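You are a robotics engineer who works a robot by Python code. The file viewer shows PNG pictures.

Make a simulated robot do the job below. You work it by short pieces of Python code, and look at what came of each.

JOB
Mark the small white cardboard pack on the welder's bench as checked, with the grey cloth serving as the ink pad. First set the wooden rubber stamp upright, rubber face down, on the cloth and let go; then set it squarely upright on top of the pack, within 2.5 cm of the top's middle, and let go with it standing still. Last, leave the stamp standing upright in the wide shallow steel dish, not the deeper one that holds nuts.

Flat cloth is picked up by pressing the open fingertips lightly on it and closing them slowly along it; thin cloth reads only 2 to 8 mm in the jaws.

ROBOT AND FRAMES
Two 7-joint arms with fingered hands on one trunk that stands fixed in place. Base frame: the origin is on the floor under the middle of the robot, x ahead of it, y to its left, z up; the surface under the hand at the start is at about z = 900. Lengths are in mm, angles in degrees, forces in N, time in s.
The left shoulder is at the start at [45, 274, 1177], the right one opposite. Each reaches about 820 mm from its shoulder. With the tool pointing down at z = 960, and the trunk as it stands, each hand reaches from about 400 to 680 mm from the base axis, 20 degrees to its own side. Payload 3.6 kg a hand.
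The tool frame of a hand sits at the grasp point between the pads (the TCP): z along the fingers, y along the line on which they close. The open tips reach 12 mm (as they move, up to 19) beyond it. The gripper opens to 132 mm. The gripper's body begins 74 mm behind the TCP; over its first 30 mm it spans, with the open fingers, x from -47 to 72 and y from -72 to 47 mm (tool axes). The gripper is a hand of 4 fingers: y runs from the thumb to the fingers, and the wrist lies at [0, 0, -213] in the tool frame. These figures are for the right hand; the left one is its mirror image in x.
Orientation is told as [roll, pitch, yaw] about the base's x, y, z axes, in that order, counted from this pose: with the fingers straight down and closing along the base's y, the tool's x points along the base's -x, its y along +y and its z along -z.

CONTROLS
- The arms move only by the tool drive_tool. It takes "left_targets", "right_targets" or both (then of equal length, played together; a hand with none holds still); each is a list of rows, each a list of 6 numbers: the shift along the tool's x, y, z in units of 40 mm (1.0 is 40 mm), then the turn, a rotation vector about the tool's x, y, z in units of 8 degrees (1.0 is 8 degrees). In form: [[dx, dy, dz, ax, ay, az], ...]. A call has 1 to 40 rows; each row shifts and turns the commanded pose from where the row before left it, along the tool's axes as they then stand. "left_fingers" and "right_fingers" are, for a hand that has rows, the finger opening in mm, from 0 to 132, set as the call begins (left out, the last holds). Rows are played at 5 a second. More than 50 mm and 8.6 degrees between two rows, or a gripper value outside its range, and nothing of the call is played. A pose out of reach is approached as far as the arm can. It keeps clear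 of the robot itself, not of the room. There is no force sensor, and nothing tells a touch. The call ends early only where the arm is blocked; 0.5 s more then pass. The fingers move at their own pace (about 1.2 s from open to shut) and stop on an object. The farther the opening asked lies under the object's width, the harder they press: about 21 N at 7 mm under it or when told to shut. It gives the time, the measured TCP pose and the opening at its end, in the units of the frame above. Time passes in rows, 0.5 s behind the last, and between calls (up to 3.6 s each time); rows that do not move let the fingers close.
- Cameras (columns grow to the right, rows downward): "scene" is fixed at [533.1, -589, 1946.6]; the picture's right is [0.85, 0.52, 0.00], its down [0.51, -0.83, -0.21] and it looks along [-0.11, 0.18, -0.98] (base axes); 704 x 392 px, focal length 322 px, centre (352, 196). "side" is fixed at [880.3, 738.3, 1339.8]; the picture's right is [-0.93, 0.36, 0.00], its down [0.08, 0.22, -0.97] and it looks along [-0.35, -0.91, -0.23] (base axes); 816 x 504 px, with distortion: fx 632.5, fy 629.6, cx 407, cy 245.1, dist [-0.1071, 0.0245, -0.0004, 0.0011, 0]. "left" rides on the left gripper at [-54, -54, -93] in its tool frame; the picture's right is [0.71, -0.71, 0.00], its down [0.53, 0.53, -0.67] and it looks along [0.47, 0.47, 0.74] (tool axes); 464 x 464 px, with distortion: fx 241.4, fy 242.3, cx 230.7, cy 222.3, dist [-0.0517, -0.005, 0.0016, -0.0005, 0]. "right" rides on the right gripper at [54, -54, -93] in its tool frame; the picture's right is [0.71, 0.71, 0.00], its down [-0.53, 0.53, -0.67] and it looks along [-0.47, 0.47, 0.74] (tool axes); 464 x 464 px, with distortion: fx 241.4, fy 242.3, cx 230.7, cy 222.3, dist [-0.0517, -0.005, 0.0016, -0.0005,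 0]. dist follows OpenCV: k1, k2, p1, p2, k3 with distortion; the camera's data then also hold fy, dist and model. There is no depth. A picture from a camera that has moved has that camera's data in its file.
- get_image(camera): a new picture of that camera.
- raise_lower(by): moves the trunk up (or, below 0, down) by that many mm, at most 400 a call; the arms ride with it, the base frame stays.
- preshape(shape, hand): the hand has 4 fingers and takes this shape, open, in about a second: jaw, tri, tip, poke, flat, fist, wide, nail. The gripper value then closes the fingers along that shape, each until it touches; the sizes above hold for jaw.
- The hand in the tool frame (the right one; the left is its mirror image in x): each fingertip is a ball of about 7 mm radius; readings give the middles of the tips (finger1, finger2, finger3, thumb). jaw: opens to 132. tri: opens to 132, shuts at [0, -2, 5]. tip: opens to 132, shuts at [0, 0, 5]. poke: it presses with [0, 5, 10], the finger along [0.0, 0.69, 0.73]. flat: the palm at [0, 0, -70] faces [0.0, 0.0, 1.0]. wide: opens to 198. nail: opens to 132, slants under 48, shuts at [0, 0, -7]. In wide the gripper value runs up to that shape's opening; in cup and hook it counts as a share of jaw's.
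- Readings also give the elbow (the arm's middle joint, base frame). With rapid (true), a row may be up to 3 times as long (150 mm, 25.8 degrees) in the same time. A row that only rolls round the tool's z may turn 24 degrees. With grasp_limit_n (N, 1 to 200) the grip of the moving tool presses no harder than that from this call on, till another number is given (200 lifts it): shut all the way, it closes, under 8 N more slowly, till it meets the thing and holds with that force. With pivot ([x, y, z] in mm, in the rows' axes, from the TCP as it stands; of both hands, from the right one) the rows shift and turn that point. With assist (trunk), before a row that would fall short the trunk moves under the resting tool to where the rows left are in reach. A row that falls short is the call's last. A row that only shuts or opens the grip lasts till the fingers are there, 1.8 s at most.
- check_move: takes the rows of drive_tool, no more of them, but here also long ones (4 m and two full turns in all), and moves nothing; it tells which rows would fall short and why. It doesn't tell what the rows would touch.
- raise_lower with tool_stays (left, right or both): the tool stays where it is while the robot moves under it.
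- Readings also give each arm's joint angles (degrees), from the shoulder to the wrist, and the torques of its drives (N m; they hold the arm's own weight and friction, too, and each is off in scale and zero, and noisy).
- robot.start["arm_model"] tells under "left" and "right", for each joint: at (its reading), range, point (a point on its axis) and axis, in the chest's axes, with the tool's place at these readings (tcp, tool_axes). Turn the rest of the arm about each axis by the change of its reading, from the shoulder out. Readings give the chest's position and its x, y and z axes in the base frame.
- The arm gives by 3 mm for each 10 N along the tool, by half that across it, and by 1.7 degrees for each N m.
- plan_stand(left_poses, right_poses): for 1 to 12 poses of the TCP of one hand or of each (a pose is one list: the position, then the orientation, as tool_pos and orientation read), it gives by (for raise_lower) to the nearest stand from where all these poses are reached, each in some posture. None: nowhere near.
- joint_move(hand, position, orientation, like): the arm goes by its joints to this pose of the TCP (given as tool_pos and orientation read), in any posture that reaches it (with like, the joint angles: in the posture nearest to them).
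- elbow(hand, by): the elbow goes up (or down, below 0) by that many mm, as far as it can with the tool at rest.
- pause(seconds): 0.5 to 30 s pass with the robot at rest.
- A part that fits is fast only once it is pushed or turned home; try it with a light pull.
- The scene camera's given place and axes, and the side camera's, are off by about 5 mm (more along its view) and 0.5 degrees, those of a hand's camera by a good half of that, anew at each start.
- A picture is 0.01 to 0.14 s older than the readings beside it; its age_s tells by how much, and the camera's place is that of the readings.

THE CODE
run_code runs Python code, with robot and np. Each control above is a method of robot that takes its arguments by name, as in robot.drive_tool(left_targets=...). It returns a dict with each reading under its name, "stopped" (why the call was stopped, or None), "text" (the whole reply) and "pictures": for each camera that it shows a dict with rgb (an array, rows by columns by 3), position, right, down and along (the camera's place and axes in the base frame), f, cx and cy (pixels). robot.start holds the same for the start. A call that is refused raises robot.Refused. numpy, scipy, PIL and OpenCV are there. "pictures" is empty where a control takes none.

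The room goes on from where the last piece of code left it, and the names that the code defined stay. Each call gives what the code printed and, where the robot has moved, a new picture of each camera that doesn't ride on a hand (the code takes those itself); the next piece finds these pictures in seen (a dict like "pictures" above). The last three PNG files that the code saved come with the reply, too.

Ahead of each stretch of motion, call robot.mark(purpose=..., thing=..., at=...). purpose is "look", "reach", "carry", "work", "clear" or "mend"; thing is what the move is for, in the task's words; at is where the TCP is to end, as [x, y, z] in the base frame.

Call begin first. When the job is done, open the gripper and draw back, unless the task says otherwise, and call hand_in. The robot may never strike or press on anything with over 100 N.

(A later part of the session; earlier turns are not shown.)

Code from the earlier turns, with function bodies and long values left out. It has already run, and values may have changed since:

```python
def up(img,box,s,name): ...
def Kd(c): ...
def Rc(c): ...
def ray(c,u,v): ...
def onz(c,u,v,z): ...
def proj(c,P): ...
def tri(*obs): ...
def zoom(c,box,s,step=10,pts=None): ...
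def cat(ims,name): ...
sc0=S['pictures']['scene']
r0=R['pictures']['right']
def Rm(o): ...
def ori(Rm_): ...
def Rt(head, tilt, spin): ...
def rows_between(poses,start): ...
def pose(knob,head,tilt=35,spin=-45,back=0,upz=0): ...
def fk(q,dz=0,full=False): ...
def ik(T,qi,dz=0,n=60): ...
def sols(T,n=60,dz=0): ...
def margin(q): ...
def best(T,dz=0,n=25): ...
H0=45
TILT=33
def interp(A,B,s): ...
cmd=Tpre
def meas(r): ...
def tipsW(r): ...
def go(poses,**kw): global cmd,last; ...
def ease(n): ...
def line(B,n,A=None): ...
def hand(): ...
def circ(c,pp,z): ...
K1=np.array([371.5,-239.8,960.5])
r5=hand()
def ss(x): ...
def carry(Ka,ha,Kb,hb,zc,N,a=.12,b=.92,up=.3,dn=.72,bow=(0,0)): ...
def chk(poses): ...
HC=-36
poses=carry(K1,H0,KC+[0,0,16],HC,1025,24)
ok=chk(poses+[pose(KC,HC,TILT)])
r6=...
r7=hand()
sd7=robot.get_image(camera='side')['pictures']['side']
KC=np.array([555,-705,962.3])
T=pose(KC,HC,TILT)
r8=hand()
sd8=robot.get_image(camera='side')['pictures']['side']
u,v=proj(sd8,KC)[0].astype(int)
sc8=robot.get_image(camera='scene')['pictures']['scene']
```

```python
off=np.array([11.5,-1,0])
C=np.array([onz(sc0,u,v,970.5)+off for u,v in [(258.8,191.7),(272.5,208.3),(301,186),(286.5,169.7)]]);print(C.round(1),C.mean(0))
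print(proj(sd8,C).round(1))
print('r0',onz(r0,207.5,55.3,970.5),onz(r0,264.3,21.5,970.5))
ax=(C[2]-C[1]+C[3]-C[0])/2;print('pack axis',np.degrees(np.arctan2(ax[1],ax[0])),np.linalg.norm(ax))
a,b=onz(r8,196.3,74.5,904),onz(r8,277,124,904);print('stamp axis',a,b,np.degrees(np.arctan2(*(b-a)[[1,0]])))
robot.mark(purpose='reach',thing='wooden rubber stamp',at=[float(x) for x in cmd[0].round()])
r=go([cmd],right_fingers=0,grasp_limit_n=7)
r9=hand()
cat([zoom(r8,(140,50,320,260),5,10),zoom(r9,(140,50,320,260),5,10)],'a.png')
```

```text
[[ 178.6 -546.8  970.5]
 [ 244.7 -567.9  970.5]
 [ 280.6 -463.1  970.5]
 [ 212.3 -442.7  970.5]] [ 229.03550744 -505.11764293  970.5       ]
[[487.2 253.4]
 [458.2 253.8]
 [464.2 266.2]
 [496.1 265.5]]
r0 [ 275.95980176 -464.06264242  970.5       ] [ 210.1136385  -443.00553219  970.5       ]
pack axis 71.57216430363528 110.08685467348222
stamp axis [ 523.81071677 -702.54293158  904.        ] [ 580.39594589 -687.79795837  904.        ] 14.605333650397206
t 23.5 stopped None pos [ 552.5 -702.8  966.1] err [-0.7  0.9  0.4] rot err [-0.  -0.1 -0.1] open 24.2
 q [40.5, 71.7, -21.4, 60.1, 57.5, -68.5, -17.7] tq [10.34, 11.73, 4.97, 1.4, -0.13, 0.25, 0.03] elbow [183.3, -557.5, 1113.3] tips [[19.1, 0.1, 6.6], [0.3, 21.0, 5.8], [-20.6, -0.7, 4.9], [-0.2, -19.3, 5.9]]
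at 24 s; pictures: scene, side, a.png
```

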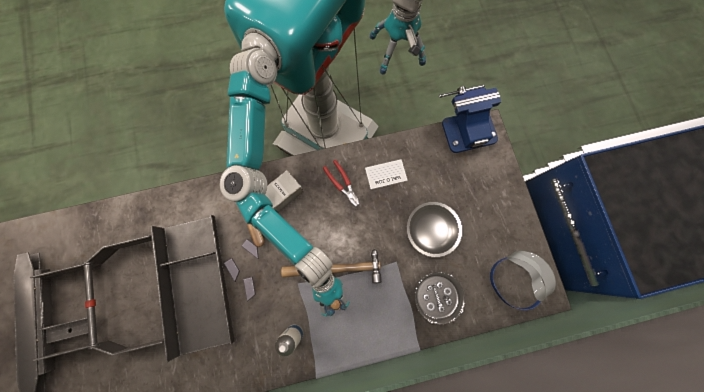

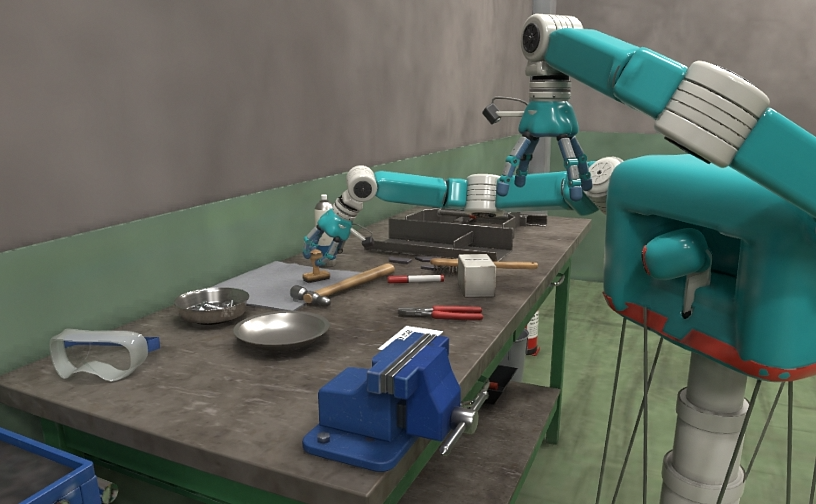

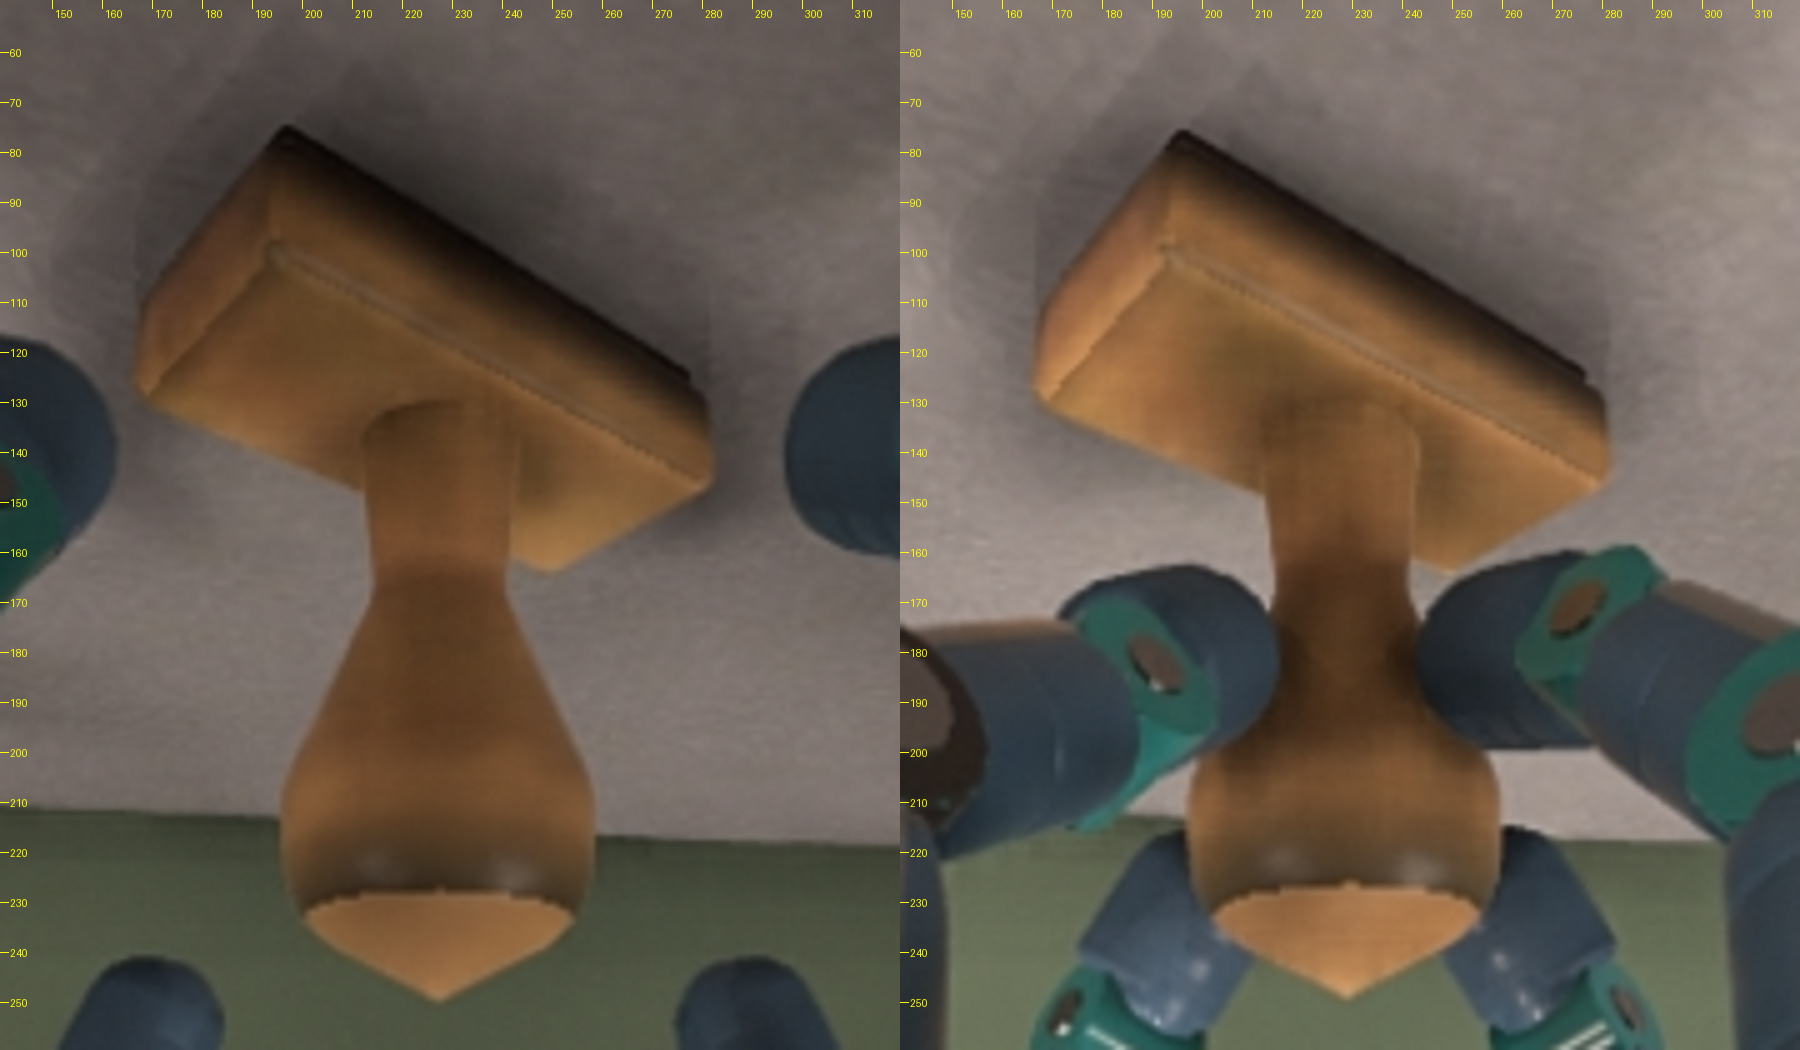

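```python
KP=np.array([227.5,-505,1028.5]);HP=21
poses=carry(KC,HC,KP+[0,0,17],HP,1068,24,a=.13,b=.93,up=.36,dn=.78)
ok=chk(poses+[pose(KP,HP,TILT)])
q=np.array(last['right_joint angles'])
for T in poses+[pose(KP,HP,TILT)]:
    q,e=ik(T,q);p,M,J,A=fk(q,full=True);print(T[0].round(),q.round(),round(e,1),'elb',J[3].round(),'wr',J[5].round(),'cam',(p+M@[54,-54,-93]).round())
```

```text
max step 29.9 4.4 every row is in reach
[ 553. -704.  970.] [ 42.  72. -21.  60.  58. -70. -18.] 0.0 elb [ 184. -555. 1108.] wr [ 459. -636. 1148.] cam [ 460. -636. 1006.]
[ 553. -704.  980.] [ 43.  73. -21.  60.  58. -71. -19.] 0.1 elb [ 185. -555. 1113.] wr [ 459. -636. 1159.] cam [ 460. -636. 1016.]
[ 553. -704.  995.] [ 44.  74. -21.  60.  58. -73. -19.] 0.0 elb [ 187. -555. 1119.] wr [ 459. -636. 1174.] cam [ 460. -636. 1031.]
[ 551. -703. 1013.] [ 46.  75. -21.  60.  59. -75. -20.] 0.0 elb [ 186. -557. 1127.] wr [ 457. -635. 1191.] cam [ 458. -636. 1049.]
[ 544. -698. 1031.] [ 45.  77. -20.  63.  61. -77. -20.] 0.0 elb [ 178. -561. 1135.] wr [ 449. -633. 1209.] cam [ 450. -633. 1067.]
[ 533. -692. 1048.] [ 43.  79. -18.  67.  63. -78. -20.] 0.0 elb [ 165. -567. 1143.] wr [ 435. -629. 1226.] cam [ 437. -630. 1084.]
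[ 518. -683. 1061.] [ 39.  83. -15.  72.  67. -79. -20.] 0.0 elb [ 147. -575. 1150.] wr [ 418. -625. 1240.] cam [ 419. -625. 1098.]
[ 500. -672. 1070.] [ 33.  87. -11.  78.  72. -78. -21.] 0.0 elb [ 124. -582. 1160.] wr [ 397. -620. 1248.] cam [ 398. -620. 1106.]
[ 480. -659. 1071.] [ 23.  92.  -5.  84.  78. -75. -21.] 0.1 elb [  95. -588. 1173.] wr [ 373. -614. 1250.] cam [ 374. -614. 1108.]
[ 457. -646. 1071.] [  6.  97.   7.  90.  85. -70. -22.] 0.0 elb [  64. -590. 1192.] wr [ 347. -607. 1250.] cam [ 349. -608. 1108.]
[ 433. -631. 1071.] [-14.  96.  26.  95.  87. -70. -25.] 0.0 elb [  37. -592. 1191.] wr [ 321. -601. 1250.] cam [ 322. -601. 1108.]
[ 407. -616. 1071.] [-18.  89.  37. 101.  84. -76. -28.] 0.0 elb [  18. -595. 1161.] wr [ 294. -594. 1250.] cam [ 295. -595. 1108.]
[ 382. -600. 1071.] [-21.  84.  45. 107.  85. -81. -32.] 0.1 elb [  -0. -594. 1138.] wr [ 267. -588. 1250.] cam [ 268. -588. 1108.]
[ 357. -585. 1071.] [-24.  79.  51. 112.  86. -84. -36.] 0.0 elb [ -17. -591. 1119.] wr [ 241. -581. 1250.] cam [ 242. -581. 1108.]
[ 332. -570. 1071.] [-26.  75.  56. 116.  88. -88. -39.] 0.0 elb [ -33. -587. 1103.] wr [ 216. -575. 1250.] cam [ 217. -575. 1108.]
[ 308. -556. 1071.] [-28.  71.  60. 120.  91. -91. -42.] 0.0 elb [ -47. -582. 1089.] wr [ 193. -569. 1250.] cam [ 194. -569. 1108.]
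[ 287. -543. 1071.] [-29.  68.  64. 123.  93. -93. -45.] 0.0 elb [ -60. -576. 1078.] wr [ 173. -564. 1250.] cam [ 174. -563. 1108.]
[ 268. -531. 1071.] [-30.  66.  67. 126.  96. -96. -48.] 0.0 elb [ -70. -570. 1068.] wr [ 155. -559. 1250.] cam [ 156. -558. 1108.]
[ 251. -521. 1071.] [-31.  63.  70. 128.  99. -98. -50.] 0.0 elb [ -79. -565. 1061.] wr [ 140. -554. 1250.] cam [ 141. -554. 1108.]
[ 239. -514. 1068.] [-32.  61.  71. 130. 100. -99. -51.] 0.2 elb [ -86. -560. 1053.] wr [ 129. -551. 1247.] cam [ 130. -550. 1104.]
[ 230. -508. 1062.] [ -32.   59.   72.  131.  101. -100.  -53.] 0.1 elb [ -93. -555. 1046.] wr [ 121. -548. 1241.] cam [ 122. -548. 1099.]
[ 226. -506. 1056.] [ -32.   58.   72.  132.  101. -100.  -54.] 0.1 elb [ -97. -551. 1040.] wr [ 117. -547. 1235.] cam [ 119. -547. 1093.]
[ 225. -506. 1051.] [-32.  57.  71. 133. 100. -99. -55.] 0.1 elb [ -99. -549. 1037.] wr [ 117. -547. 1230.] cam [ 118. -547. 1087.]
[ 225. -506. 1049.] [-32.  57.  71. 133. 100. -99. -55.] 0.0 elb [-100. -548. 1035.] wr [ 117. -547. 1227.] cam [ 118. -547. 1085.]
[ 225. -506. 1032.] [-33.  54.  68. 134.  98. -98. -57.] 0.0 elb [-105. -541. 1025.] wr [ 117. -547. 1210.] cam [ 118. -547. 1068.]
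at 24 s; pictures: scene, side
```

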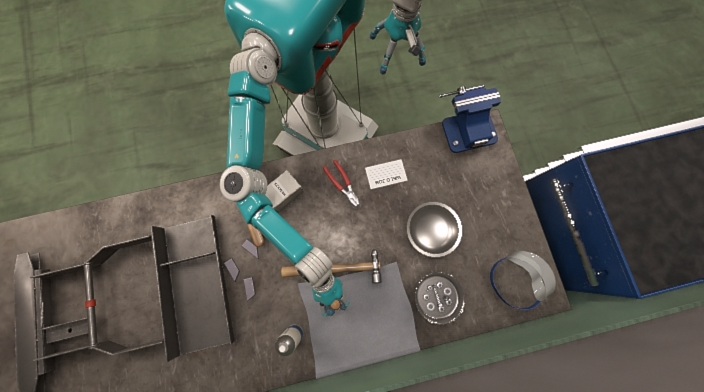

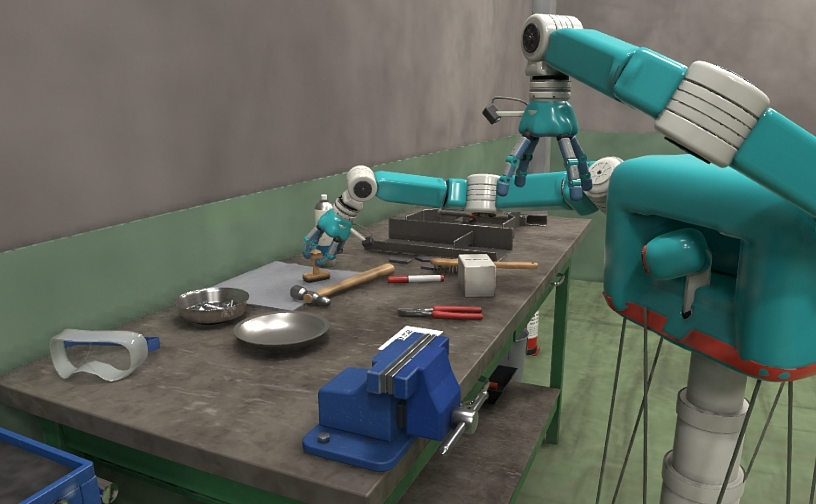

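```python
poses=carry(KC,HC,KP+[0,0,17],HP,1062,22,a=.13,b=.93,up=.36,dn=.78)
if chk(poses+[pose(KP,HP,TILT)]):
    robot.mark(purpose='carry',thing='wooden rubber stamp to the top of the white cardboard pack',at=[float(x) for x in pose(KP,HP,TILT)[0].round()])
    r=go(poses)
    r10=hand();sd10=robot.get_image(camera='side')['pictures']['side']
    u,v=proj(sd10,KP)[0].astype(int)
    cat([zoom(r10,(90,0,370,270),4,20,pts=proj(r10,np.vstack([C-[1.5,0,0],[227.5,-505,970.5]]))),zoom(sd10,(u-45,v-40,u+45,v+70),9)],'a.png')
```

```text
max step 32.6 4.9 every row is in reach
t 28.4 stopped None pos [ 225.5 -505.2 1048.9] err [0.  0.6 0. ] rot err [0.1 0.  0. ] open 24.2
 q [-32.6, 55.1, 69.1, 133.4, 98.5, -98.5, -55.9] tq [-1.87, 8.88, 4.36, -0.07, 0.05, 0.3, 0.04] elbow [-102.2, -544.6, 1040.3] tips [[18.8, -0.1, 5.0], [-0.2, 20.0, 5.7], [-19.2, 0.1, 4.1], [0.0, -18.9, 4.8]]
at 28 s; pictures: scene, side, a.png
```

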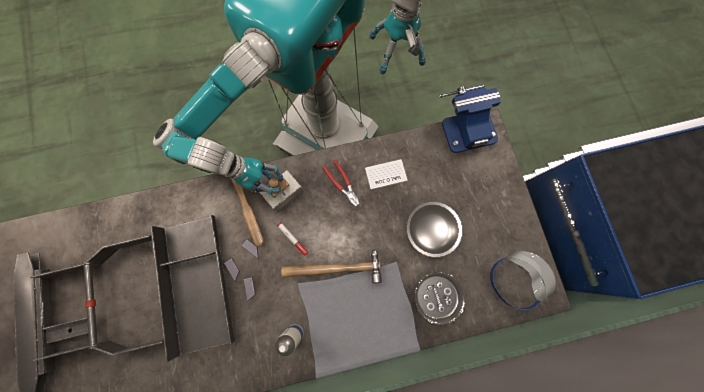

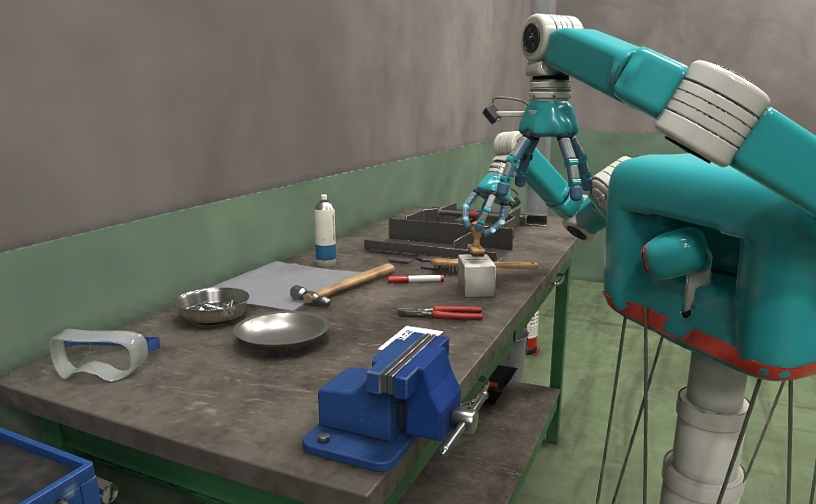

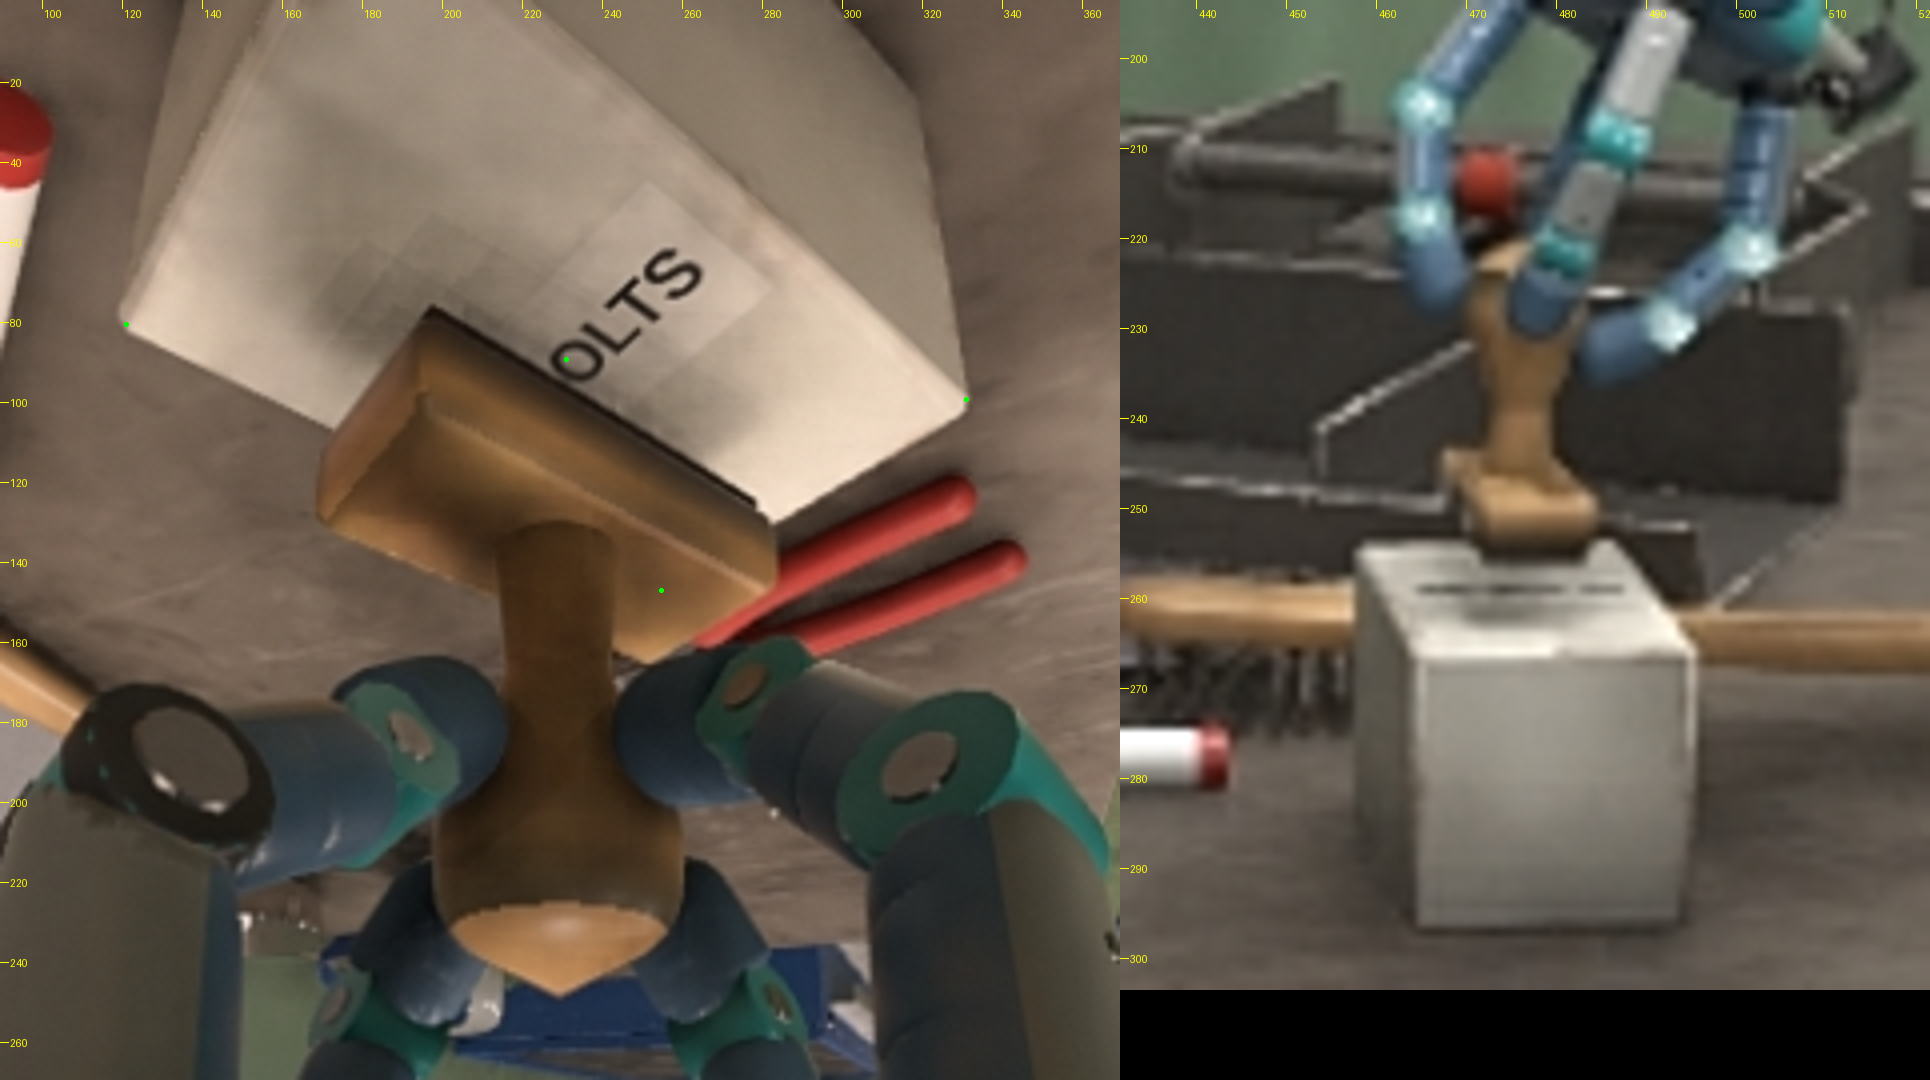

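```python
KP=np.array([227.5,-505,1028.0])
r=go(line(pose(KP,HP,TILT),5))
r11=hand();sd11=robot.get_image(camera='side')['pictures']['side']
u,v=proj(sd11,KP)[0].astype(int)
cat([zoom(r11,(90,0,370,270),4,20),zoom(sd11,(u-45,v-40,u+45,v+70),9)],'a.png')
cat([zoom(r10,(155,55,295,175),6,10),zoom(r11,(155,55,295,175),6,10)],'b.png')
```

```text
t 29.9 stopped None pos [ 223.7 -505.8 1032.8] err [-1.8 -0.   1.4] rot err [-0.1 -0.2  0. ] open 24.2
 q [-33.0, 52.6, 67.1, 134.3, 96.1, -97.4, -57.7] tq [-2.98, 7.48, 2.8, 0.27, -0.07, -0.58, 0.02] elbow [-107.9, -535.8, 1030.0] tips [[17.9, 0.3, 4.1], [-0.2, 20.0, 5.7], [-21.2, -1.0, 4.4], [0.3, -17.3, 4.8]]
at 30 s; pictures: scene, side, a.png, b.png
```

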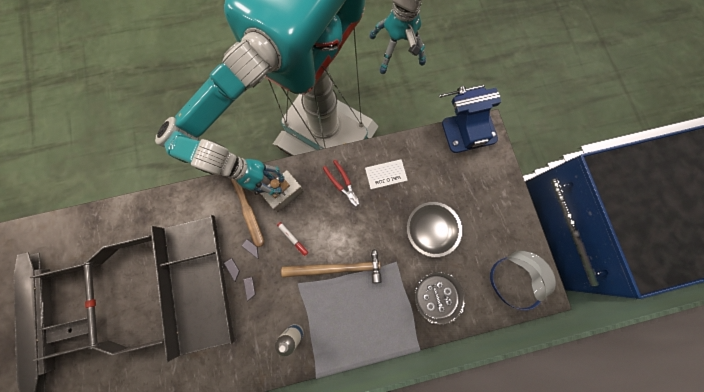

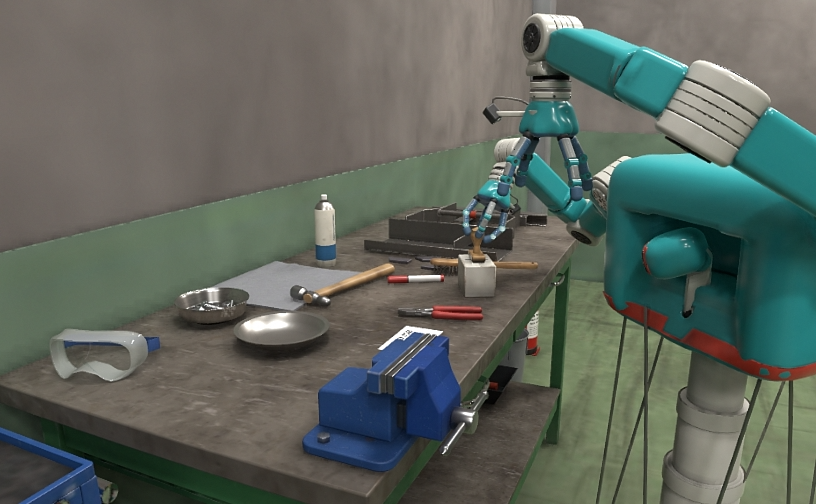

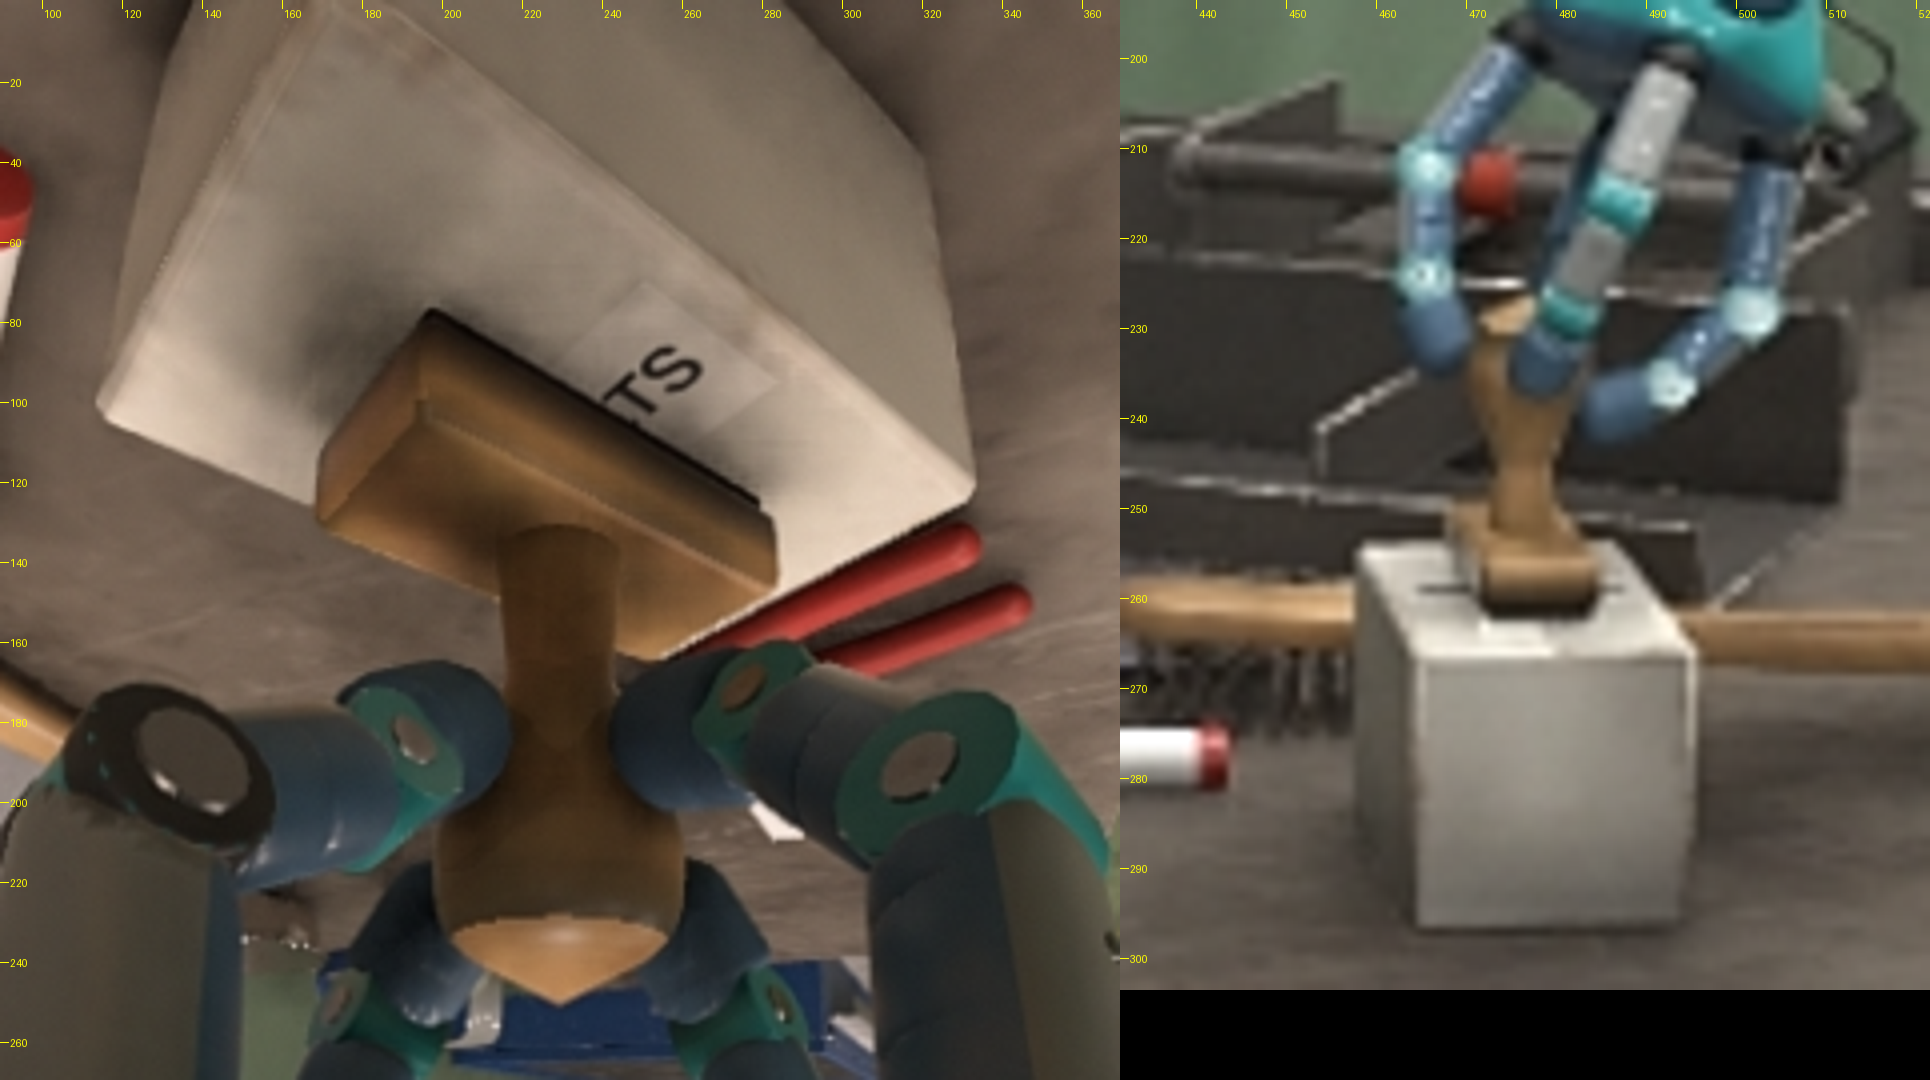

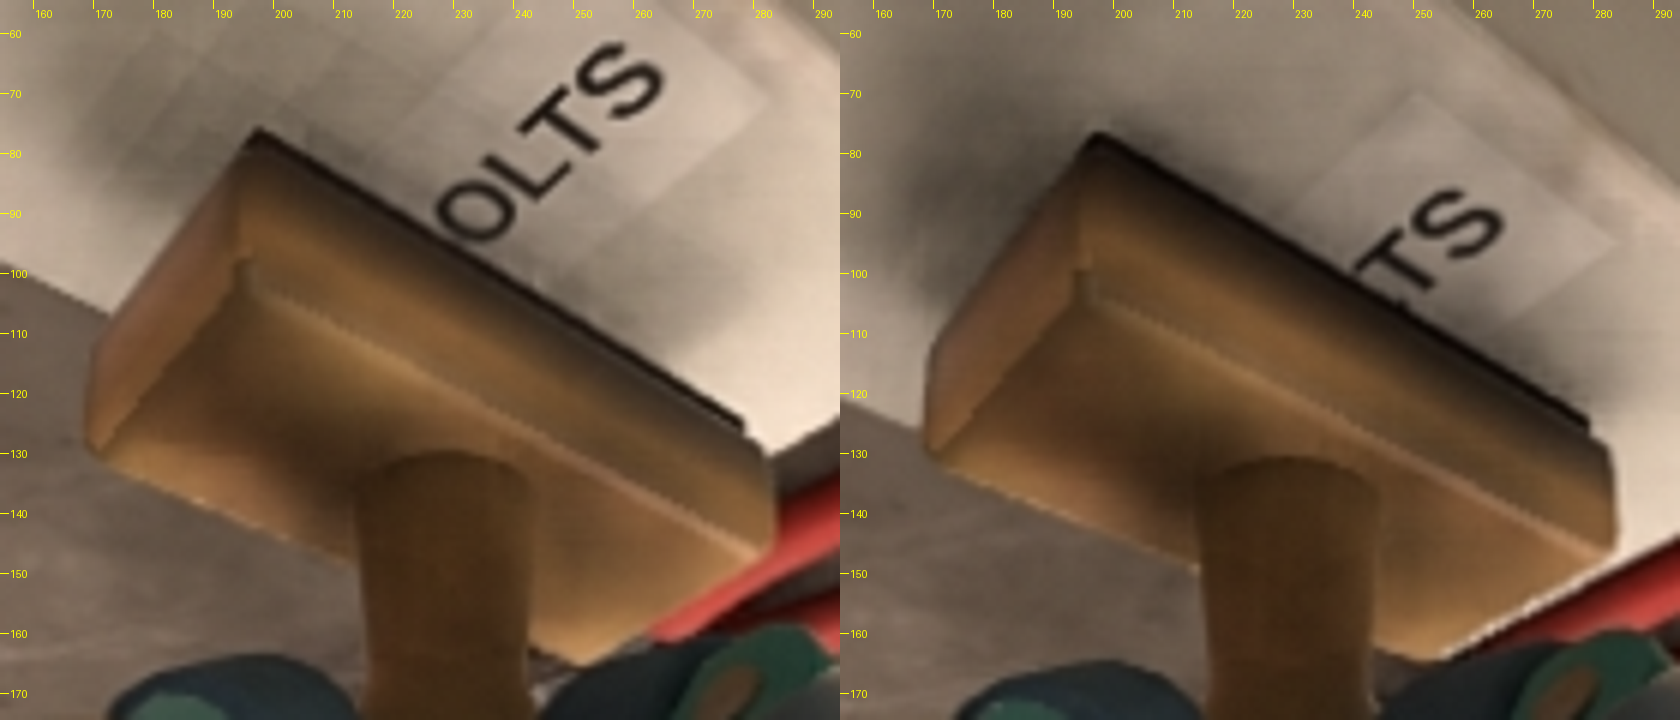

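```python
KP=np.array([227.0,-505,1031.3]);T=pose(KP,HP,TILT)
robot.mark(purpose='clear',thing='wooden rubber stamp on the white cardboard pack',at=[float(x) for x in T[0].round()])
r=go([cmd,interp(cmd,T,.4)]+[T]*9,right_fingers=85)
r12=hand();sd12=robot.get_image(camera='side')['pictures']['side'];sc12=robot.get_image(camera='scene')['pictures']['scene']
cat([zoom(r12,(90,0,370,270),4,20),zoom(sd12,(u-45,v-40,u+45,v+70),9)],'a.png')
zoom(sc12,(240,150,320,220),10).save('b.png')
```

```text
t 33.3 stopped None pos [ 223.7 -505.9 1034.6] err [-1.3 -0.1 -0.1] rot err [-0.   0.1  0.2] open 84.2
 q [-32.9, 52.9, 67.3, 134.1, 96.4, -97.6, -57.6] tq [-1.59, 8.77, 4.33, 0.31, 0.08, 0.29, 0.04] elbow [-108.3, -535.6, 1029.8] tips [[49.1, -0.1, 5.4], [0.8, 48.8, 5.3], [-49.1, -0.6, 5.5], [0.3, -49.4, 6.3]]
at 33 s; pictures: scene, side, a.png, b.png
```

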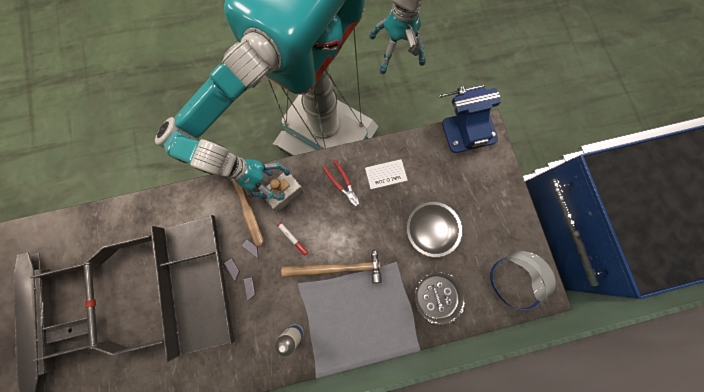

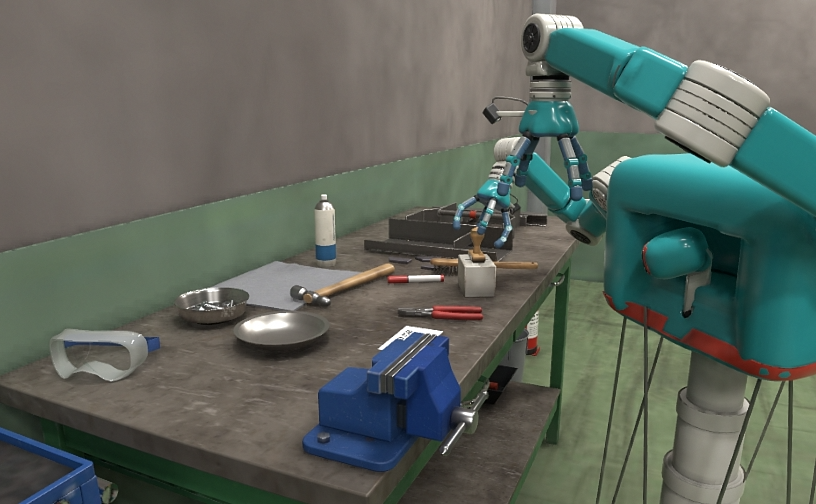

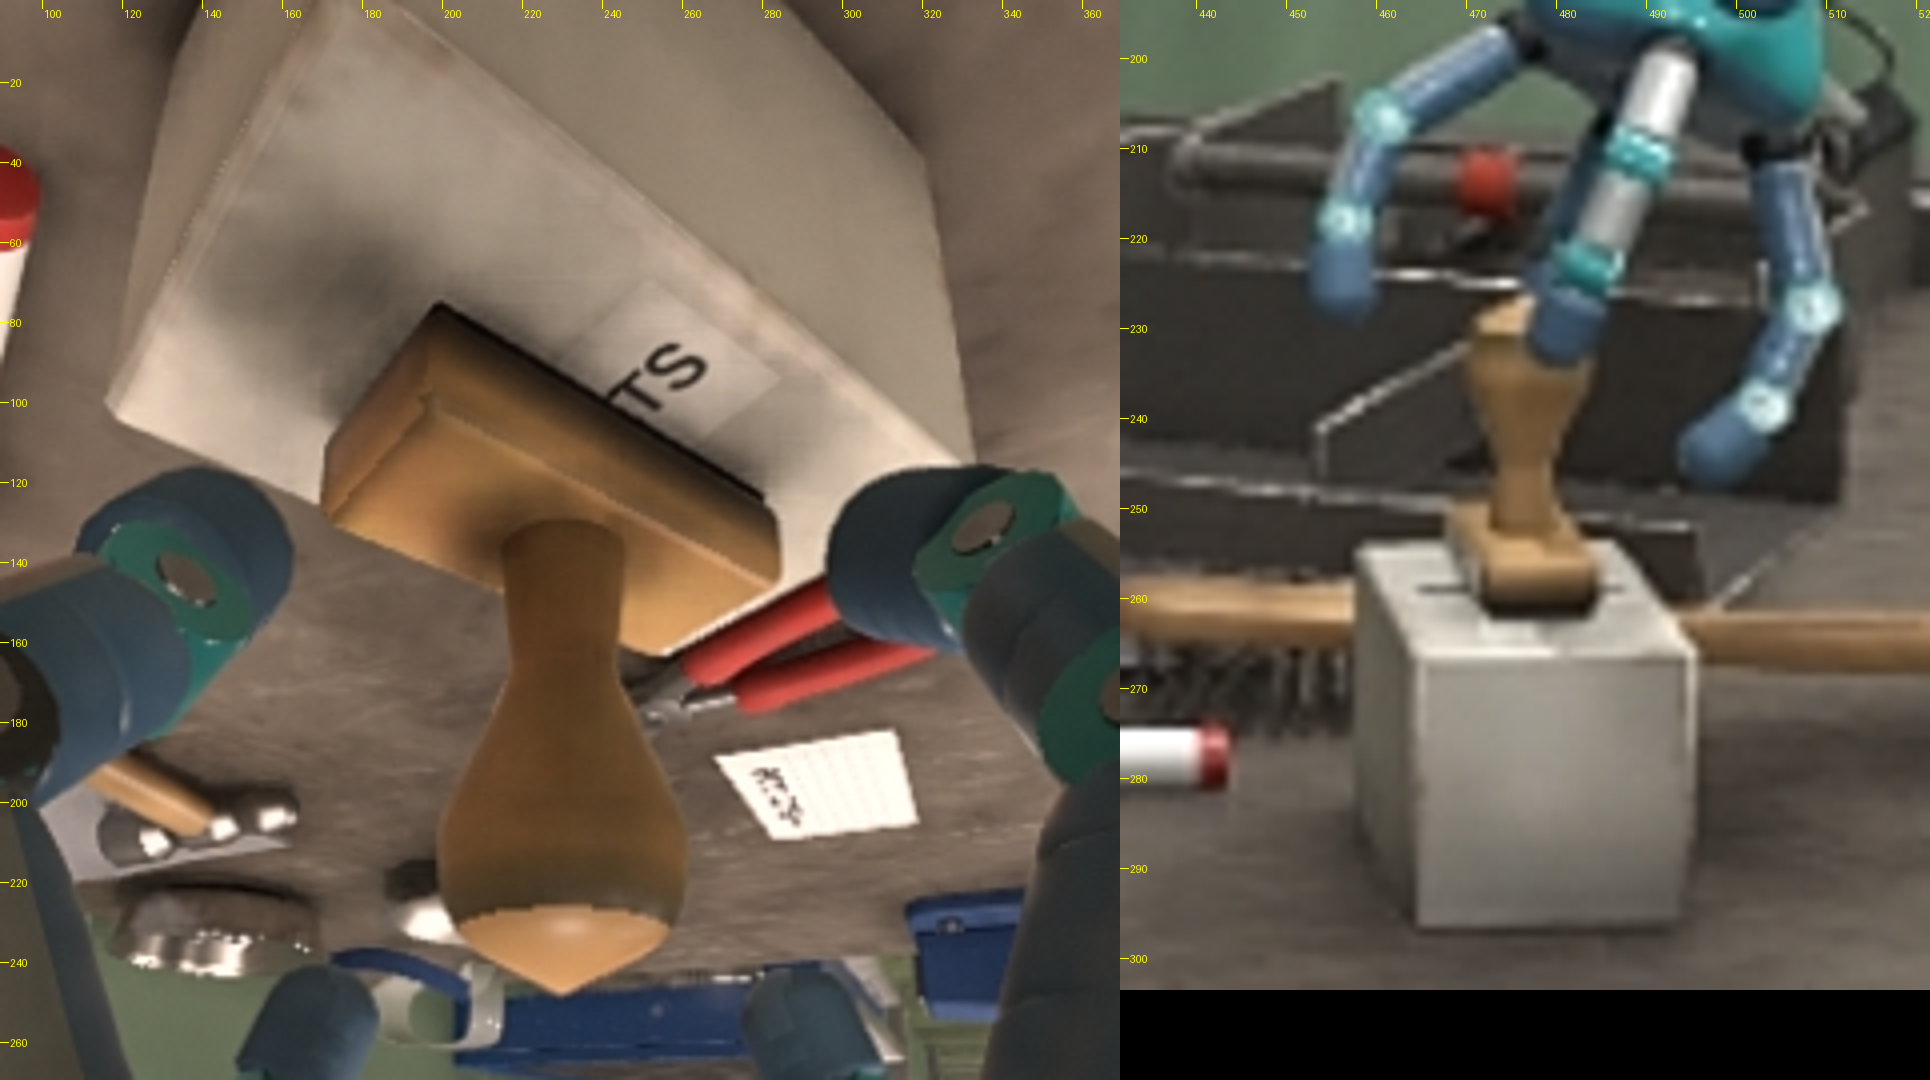

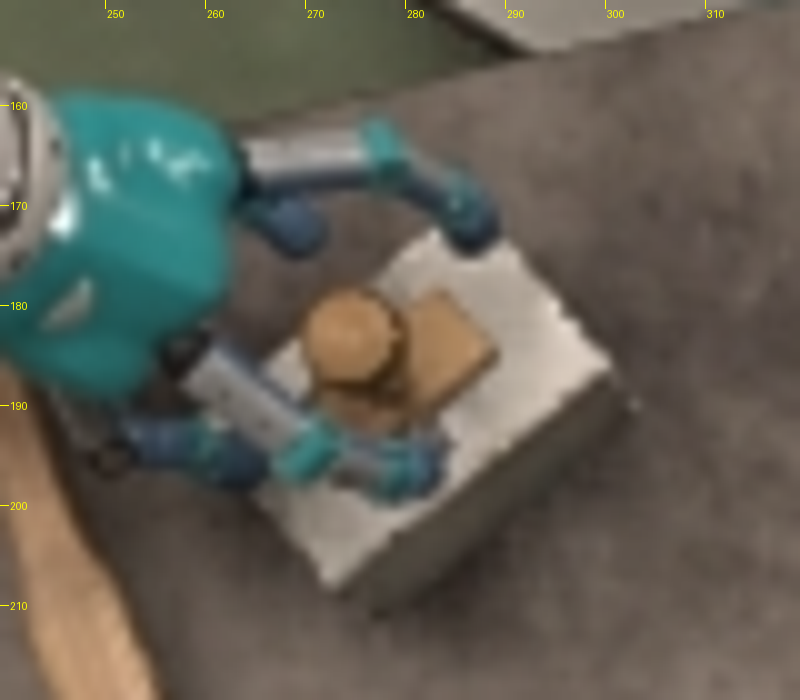

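```python
print('knob scene',onz(sc12,274.7,183.2,1041)+off,'pack middle',C.mean(0))
a,b=onz(r12,199.5,74.8,971.5),onz(r12,280.5,123.5,971.5);d=(b-a)/np.linalg.norm(b-a);print('face centre',(a+b)/2+12.5*np.array([d[1],-d[0],0]),np.degrees(np.arctan2(d[1],d[0])))
rim_sc=[(406.3,227),(433,201.3),(461.7,231),(435,256.7),(414,209.5),(453,209.5),(454,248.8),(414.5,248)]
rim_sd=[(233,330),(245,319),(270,312.5),(295,311),(318,314.5),(329,323.5),(320,334.5),(300,341.5),(275,344.5),(250,342.3),(238,337)]
for z in (918,922,926,930): print(z,circ(sc12,rim_sc,z),circ(sd12,rim_sd,z))
cat([zoom(sc12,(400,195,470,265),10,pts=rim_sc),zoom(sd12,(225,300,340,365),8,pts=rim_sd)],'c.png')
robot.mark(purpose='reach',thing='wooden rubber stamp',at=[float(x) for x in cmd[0].round()])
r=go([cmd],right_fingers=0,grasp_limit_n=7)
r13=hand()
cat([zoom(r12,(140,50,320,260),5,10),zoom(r13,(140,50,320,260),5,10)],'a.png')
```

```text
knob scene [ 229.89114677 -505.07357186 1041.        ] pack middle [ 229.03550744 -505.11764293  970.5       ]
face centre [ 229.34213691 -503.76703724  971.5       ] 72.89703539820091
918 (array([ 694.6, -350.8,   88.5]), np.float64(0.82)) (array([ 700.4, -374.7,   87.6]), np.float64(0.96))
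922 (array([ 694. , -351.7,   88.2]), np.float64(0.81)) (array([ 702.1, -364.2,   86.8]), np.float64(0.95))
926 (array([ 693.4, -352.6,   87.9]), np.float64(0.81)) (array([ 703.8, -353.6,   86. ]), np.float64(0.94))
930 (array([ 692.7, -353.6,   87.5]), np.float64(0.81)) (array([ 705.5, -343.1,   85.1]), np.float64(0.93))
t 36.2 stopped None pos [ 223.7 -505.9 1034.5] err [-1.3 -0.1 -0.2] rot err [-0.   0.1  0.2] open 22.5
 q [-32.9, 52.9, 67.3, 134.1, 96.4, -97.6, -57.6] tq [-1.6, 8.62, 4.33, 0.44, 0.11, 0.34, 0.01] elbow [-108.3, -535.6, 1029.8] tips [[18.5, -0.8, 5.1], [0.4, 22.8, 4.5], [-20.4, -0.1, 4.6], [-0.1, -16.2, 5.3]]
at 36 s; pictures: scene, side, c.png, a.png
```

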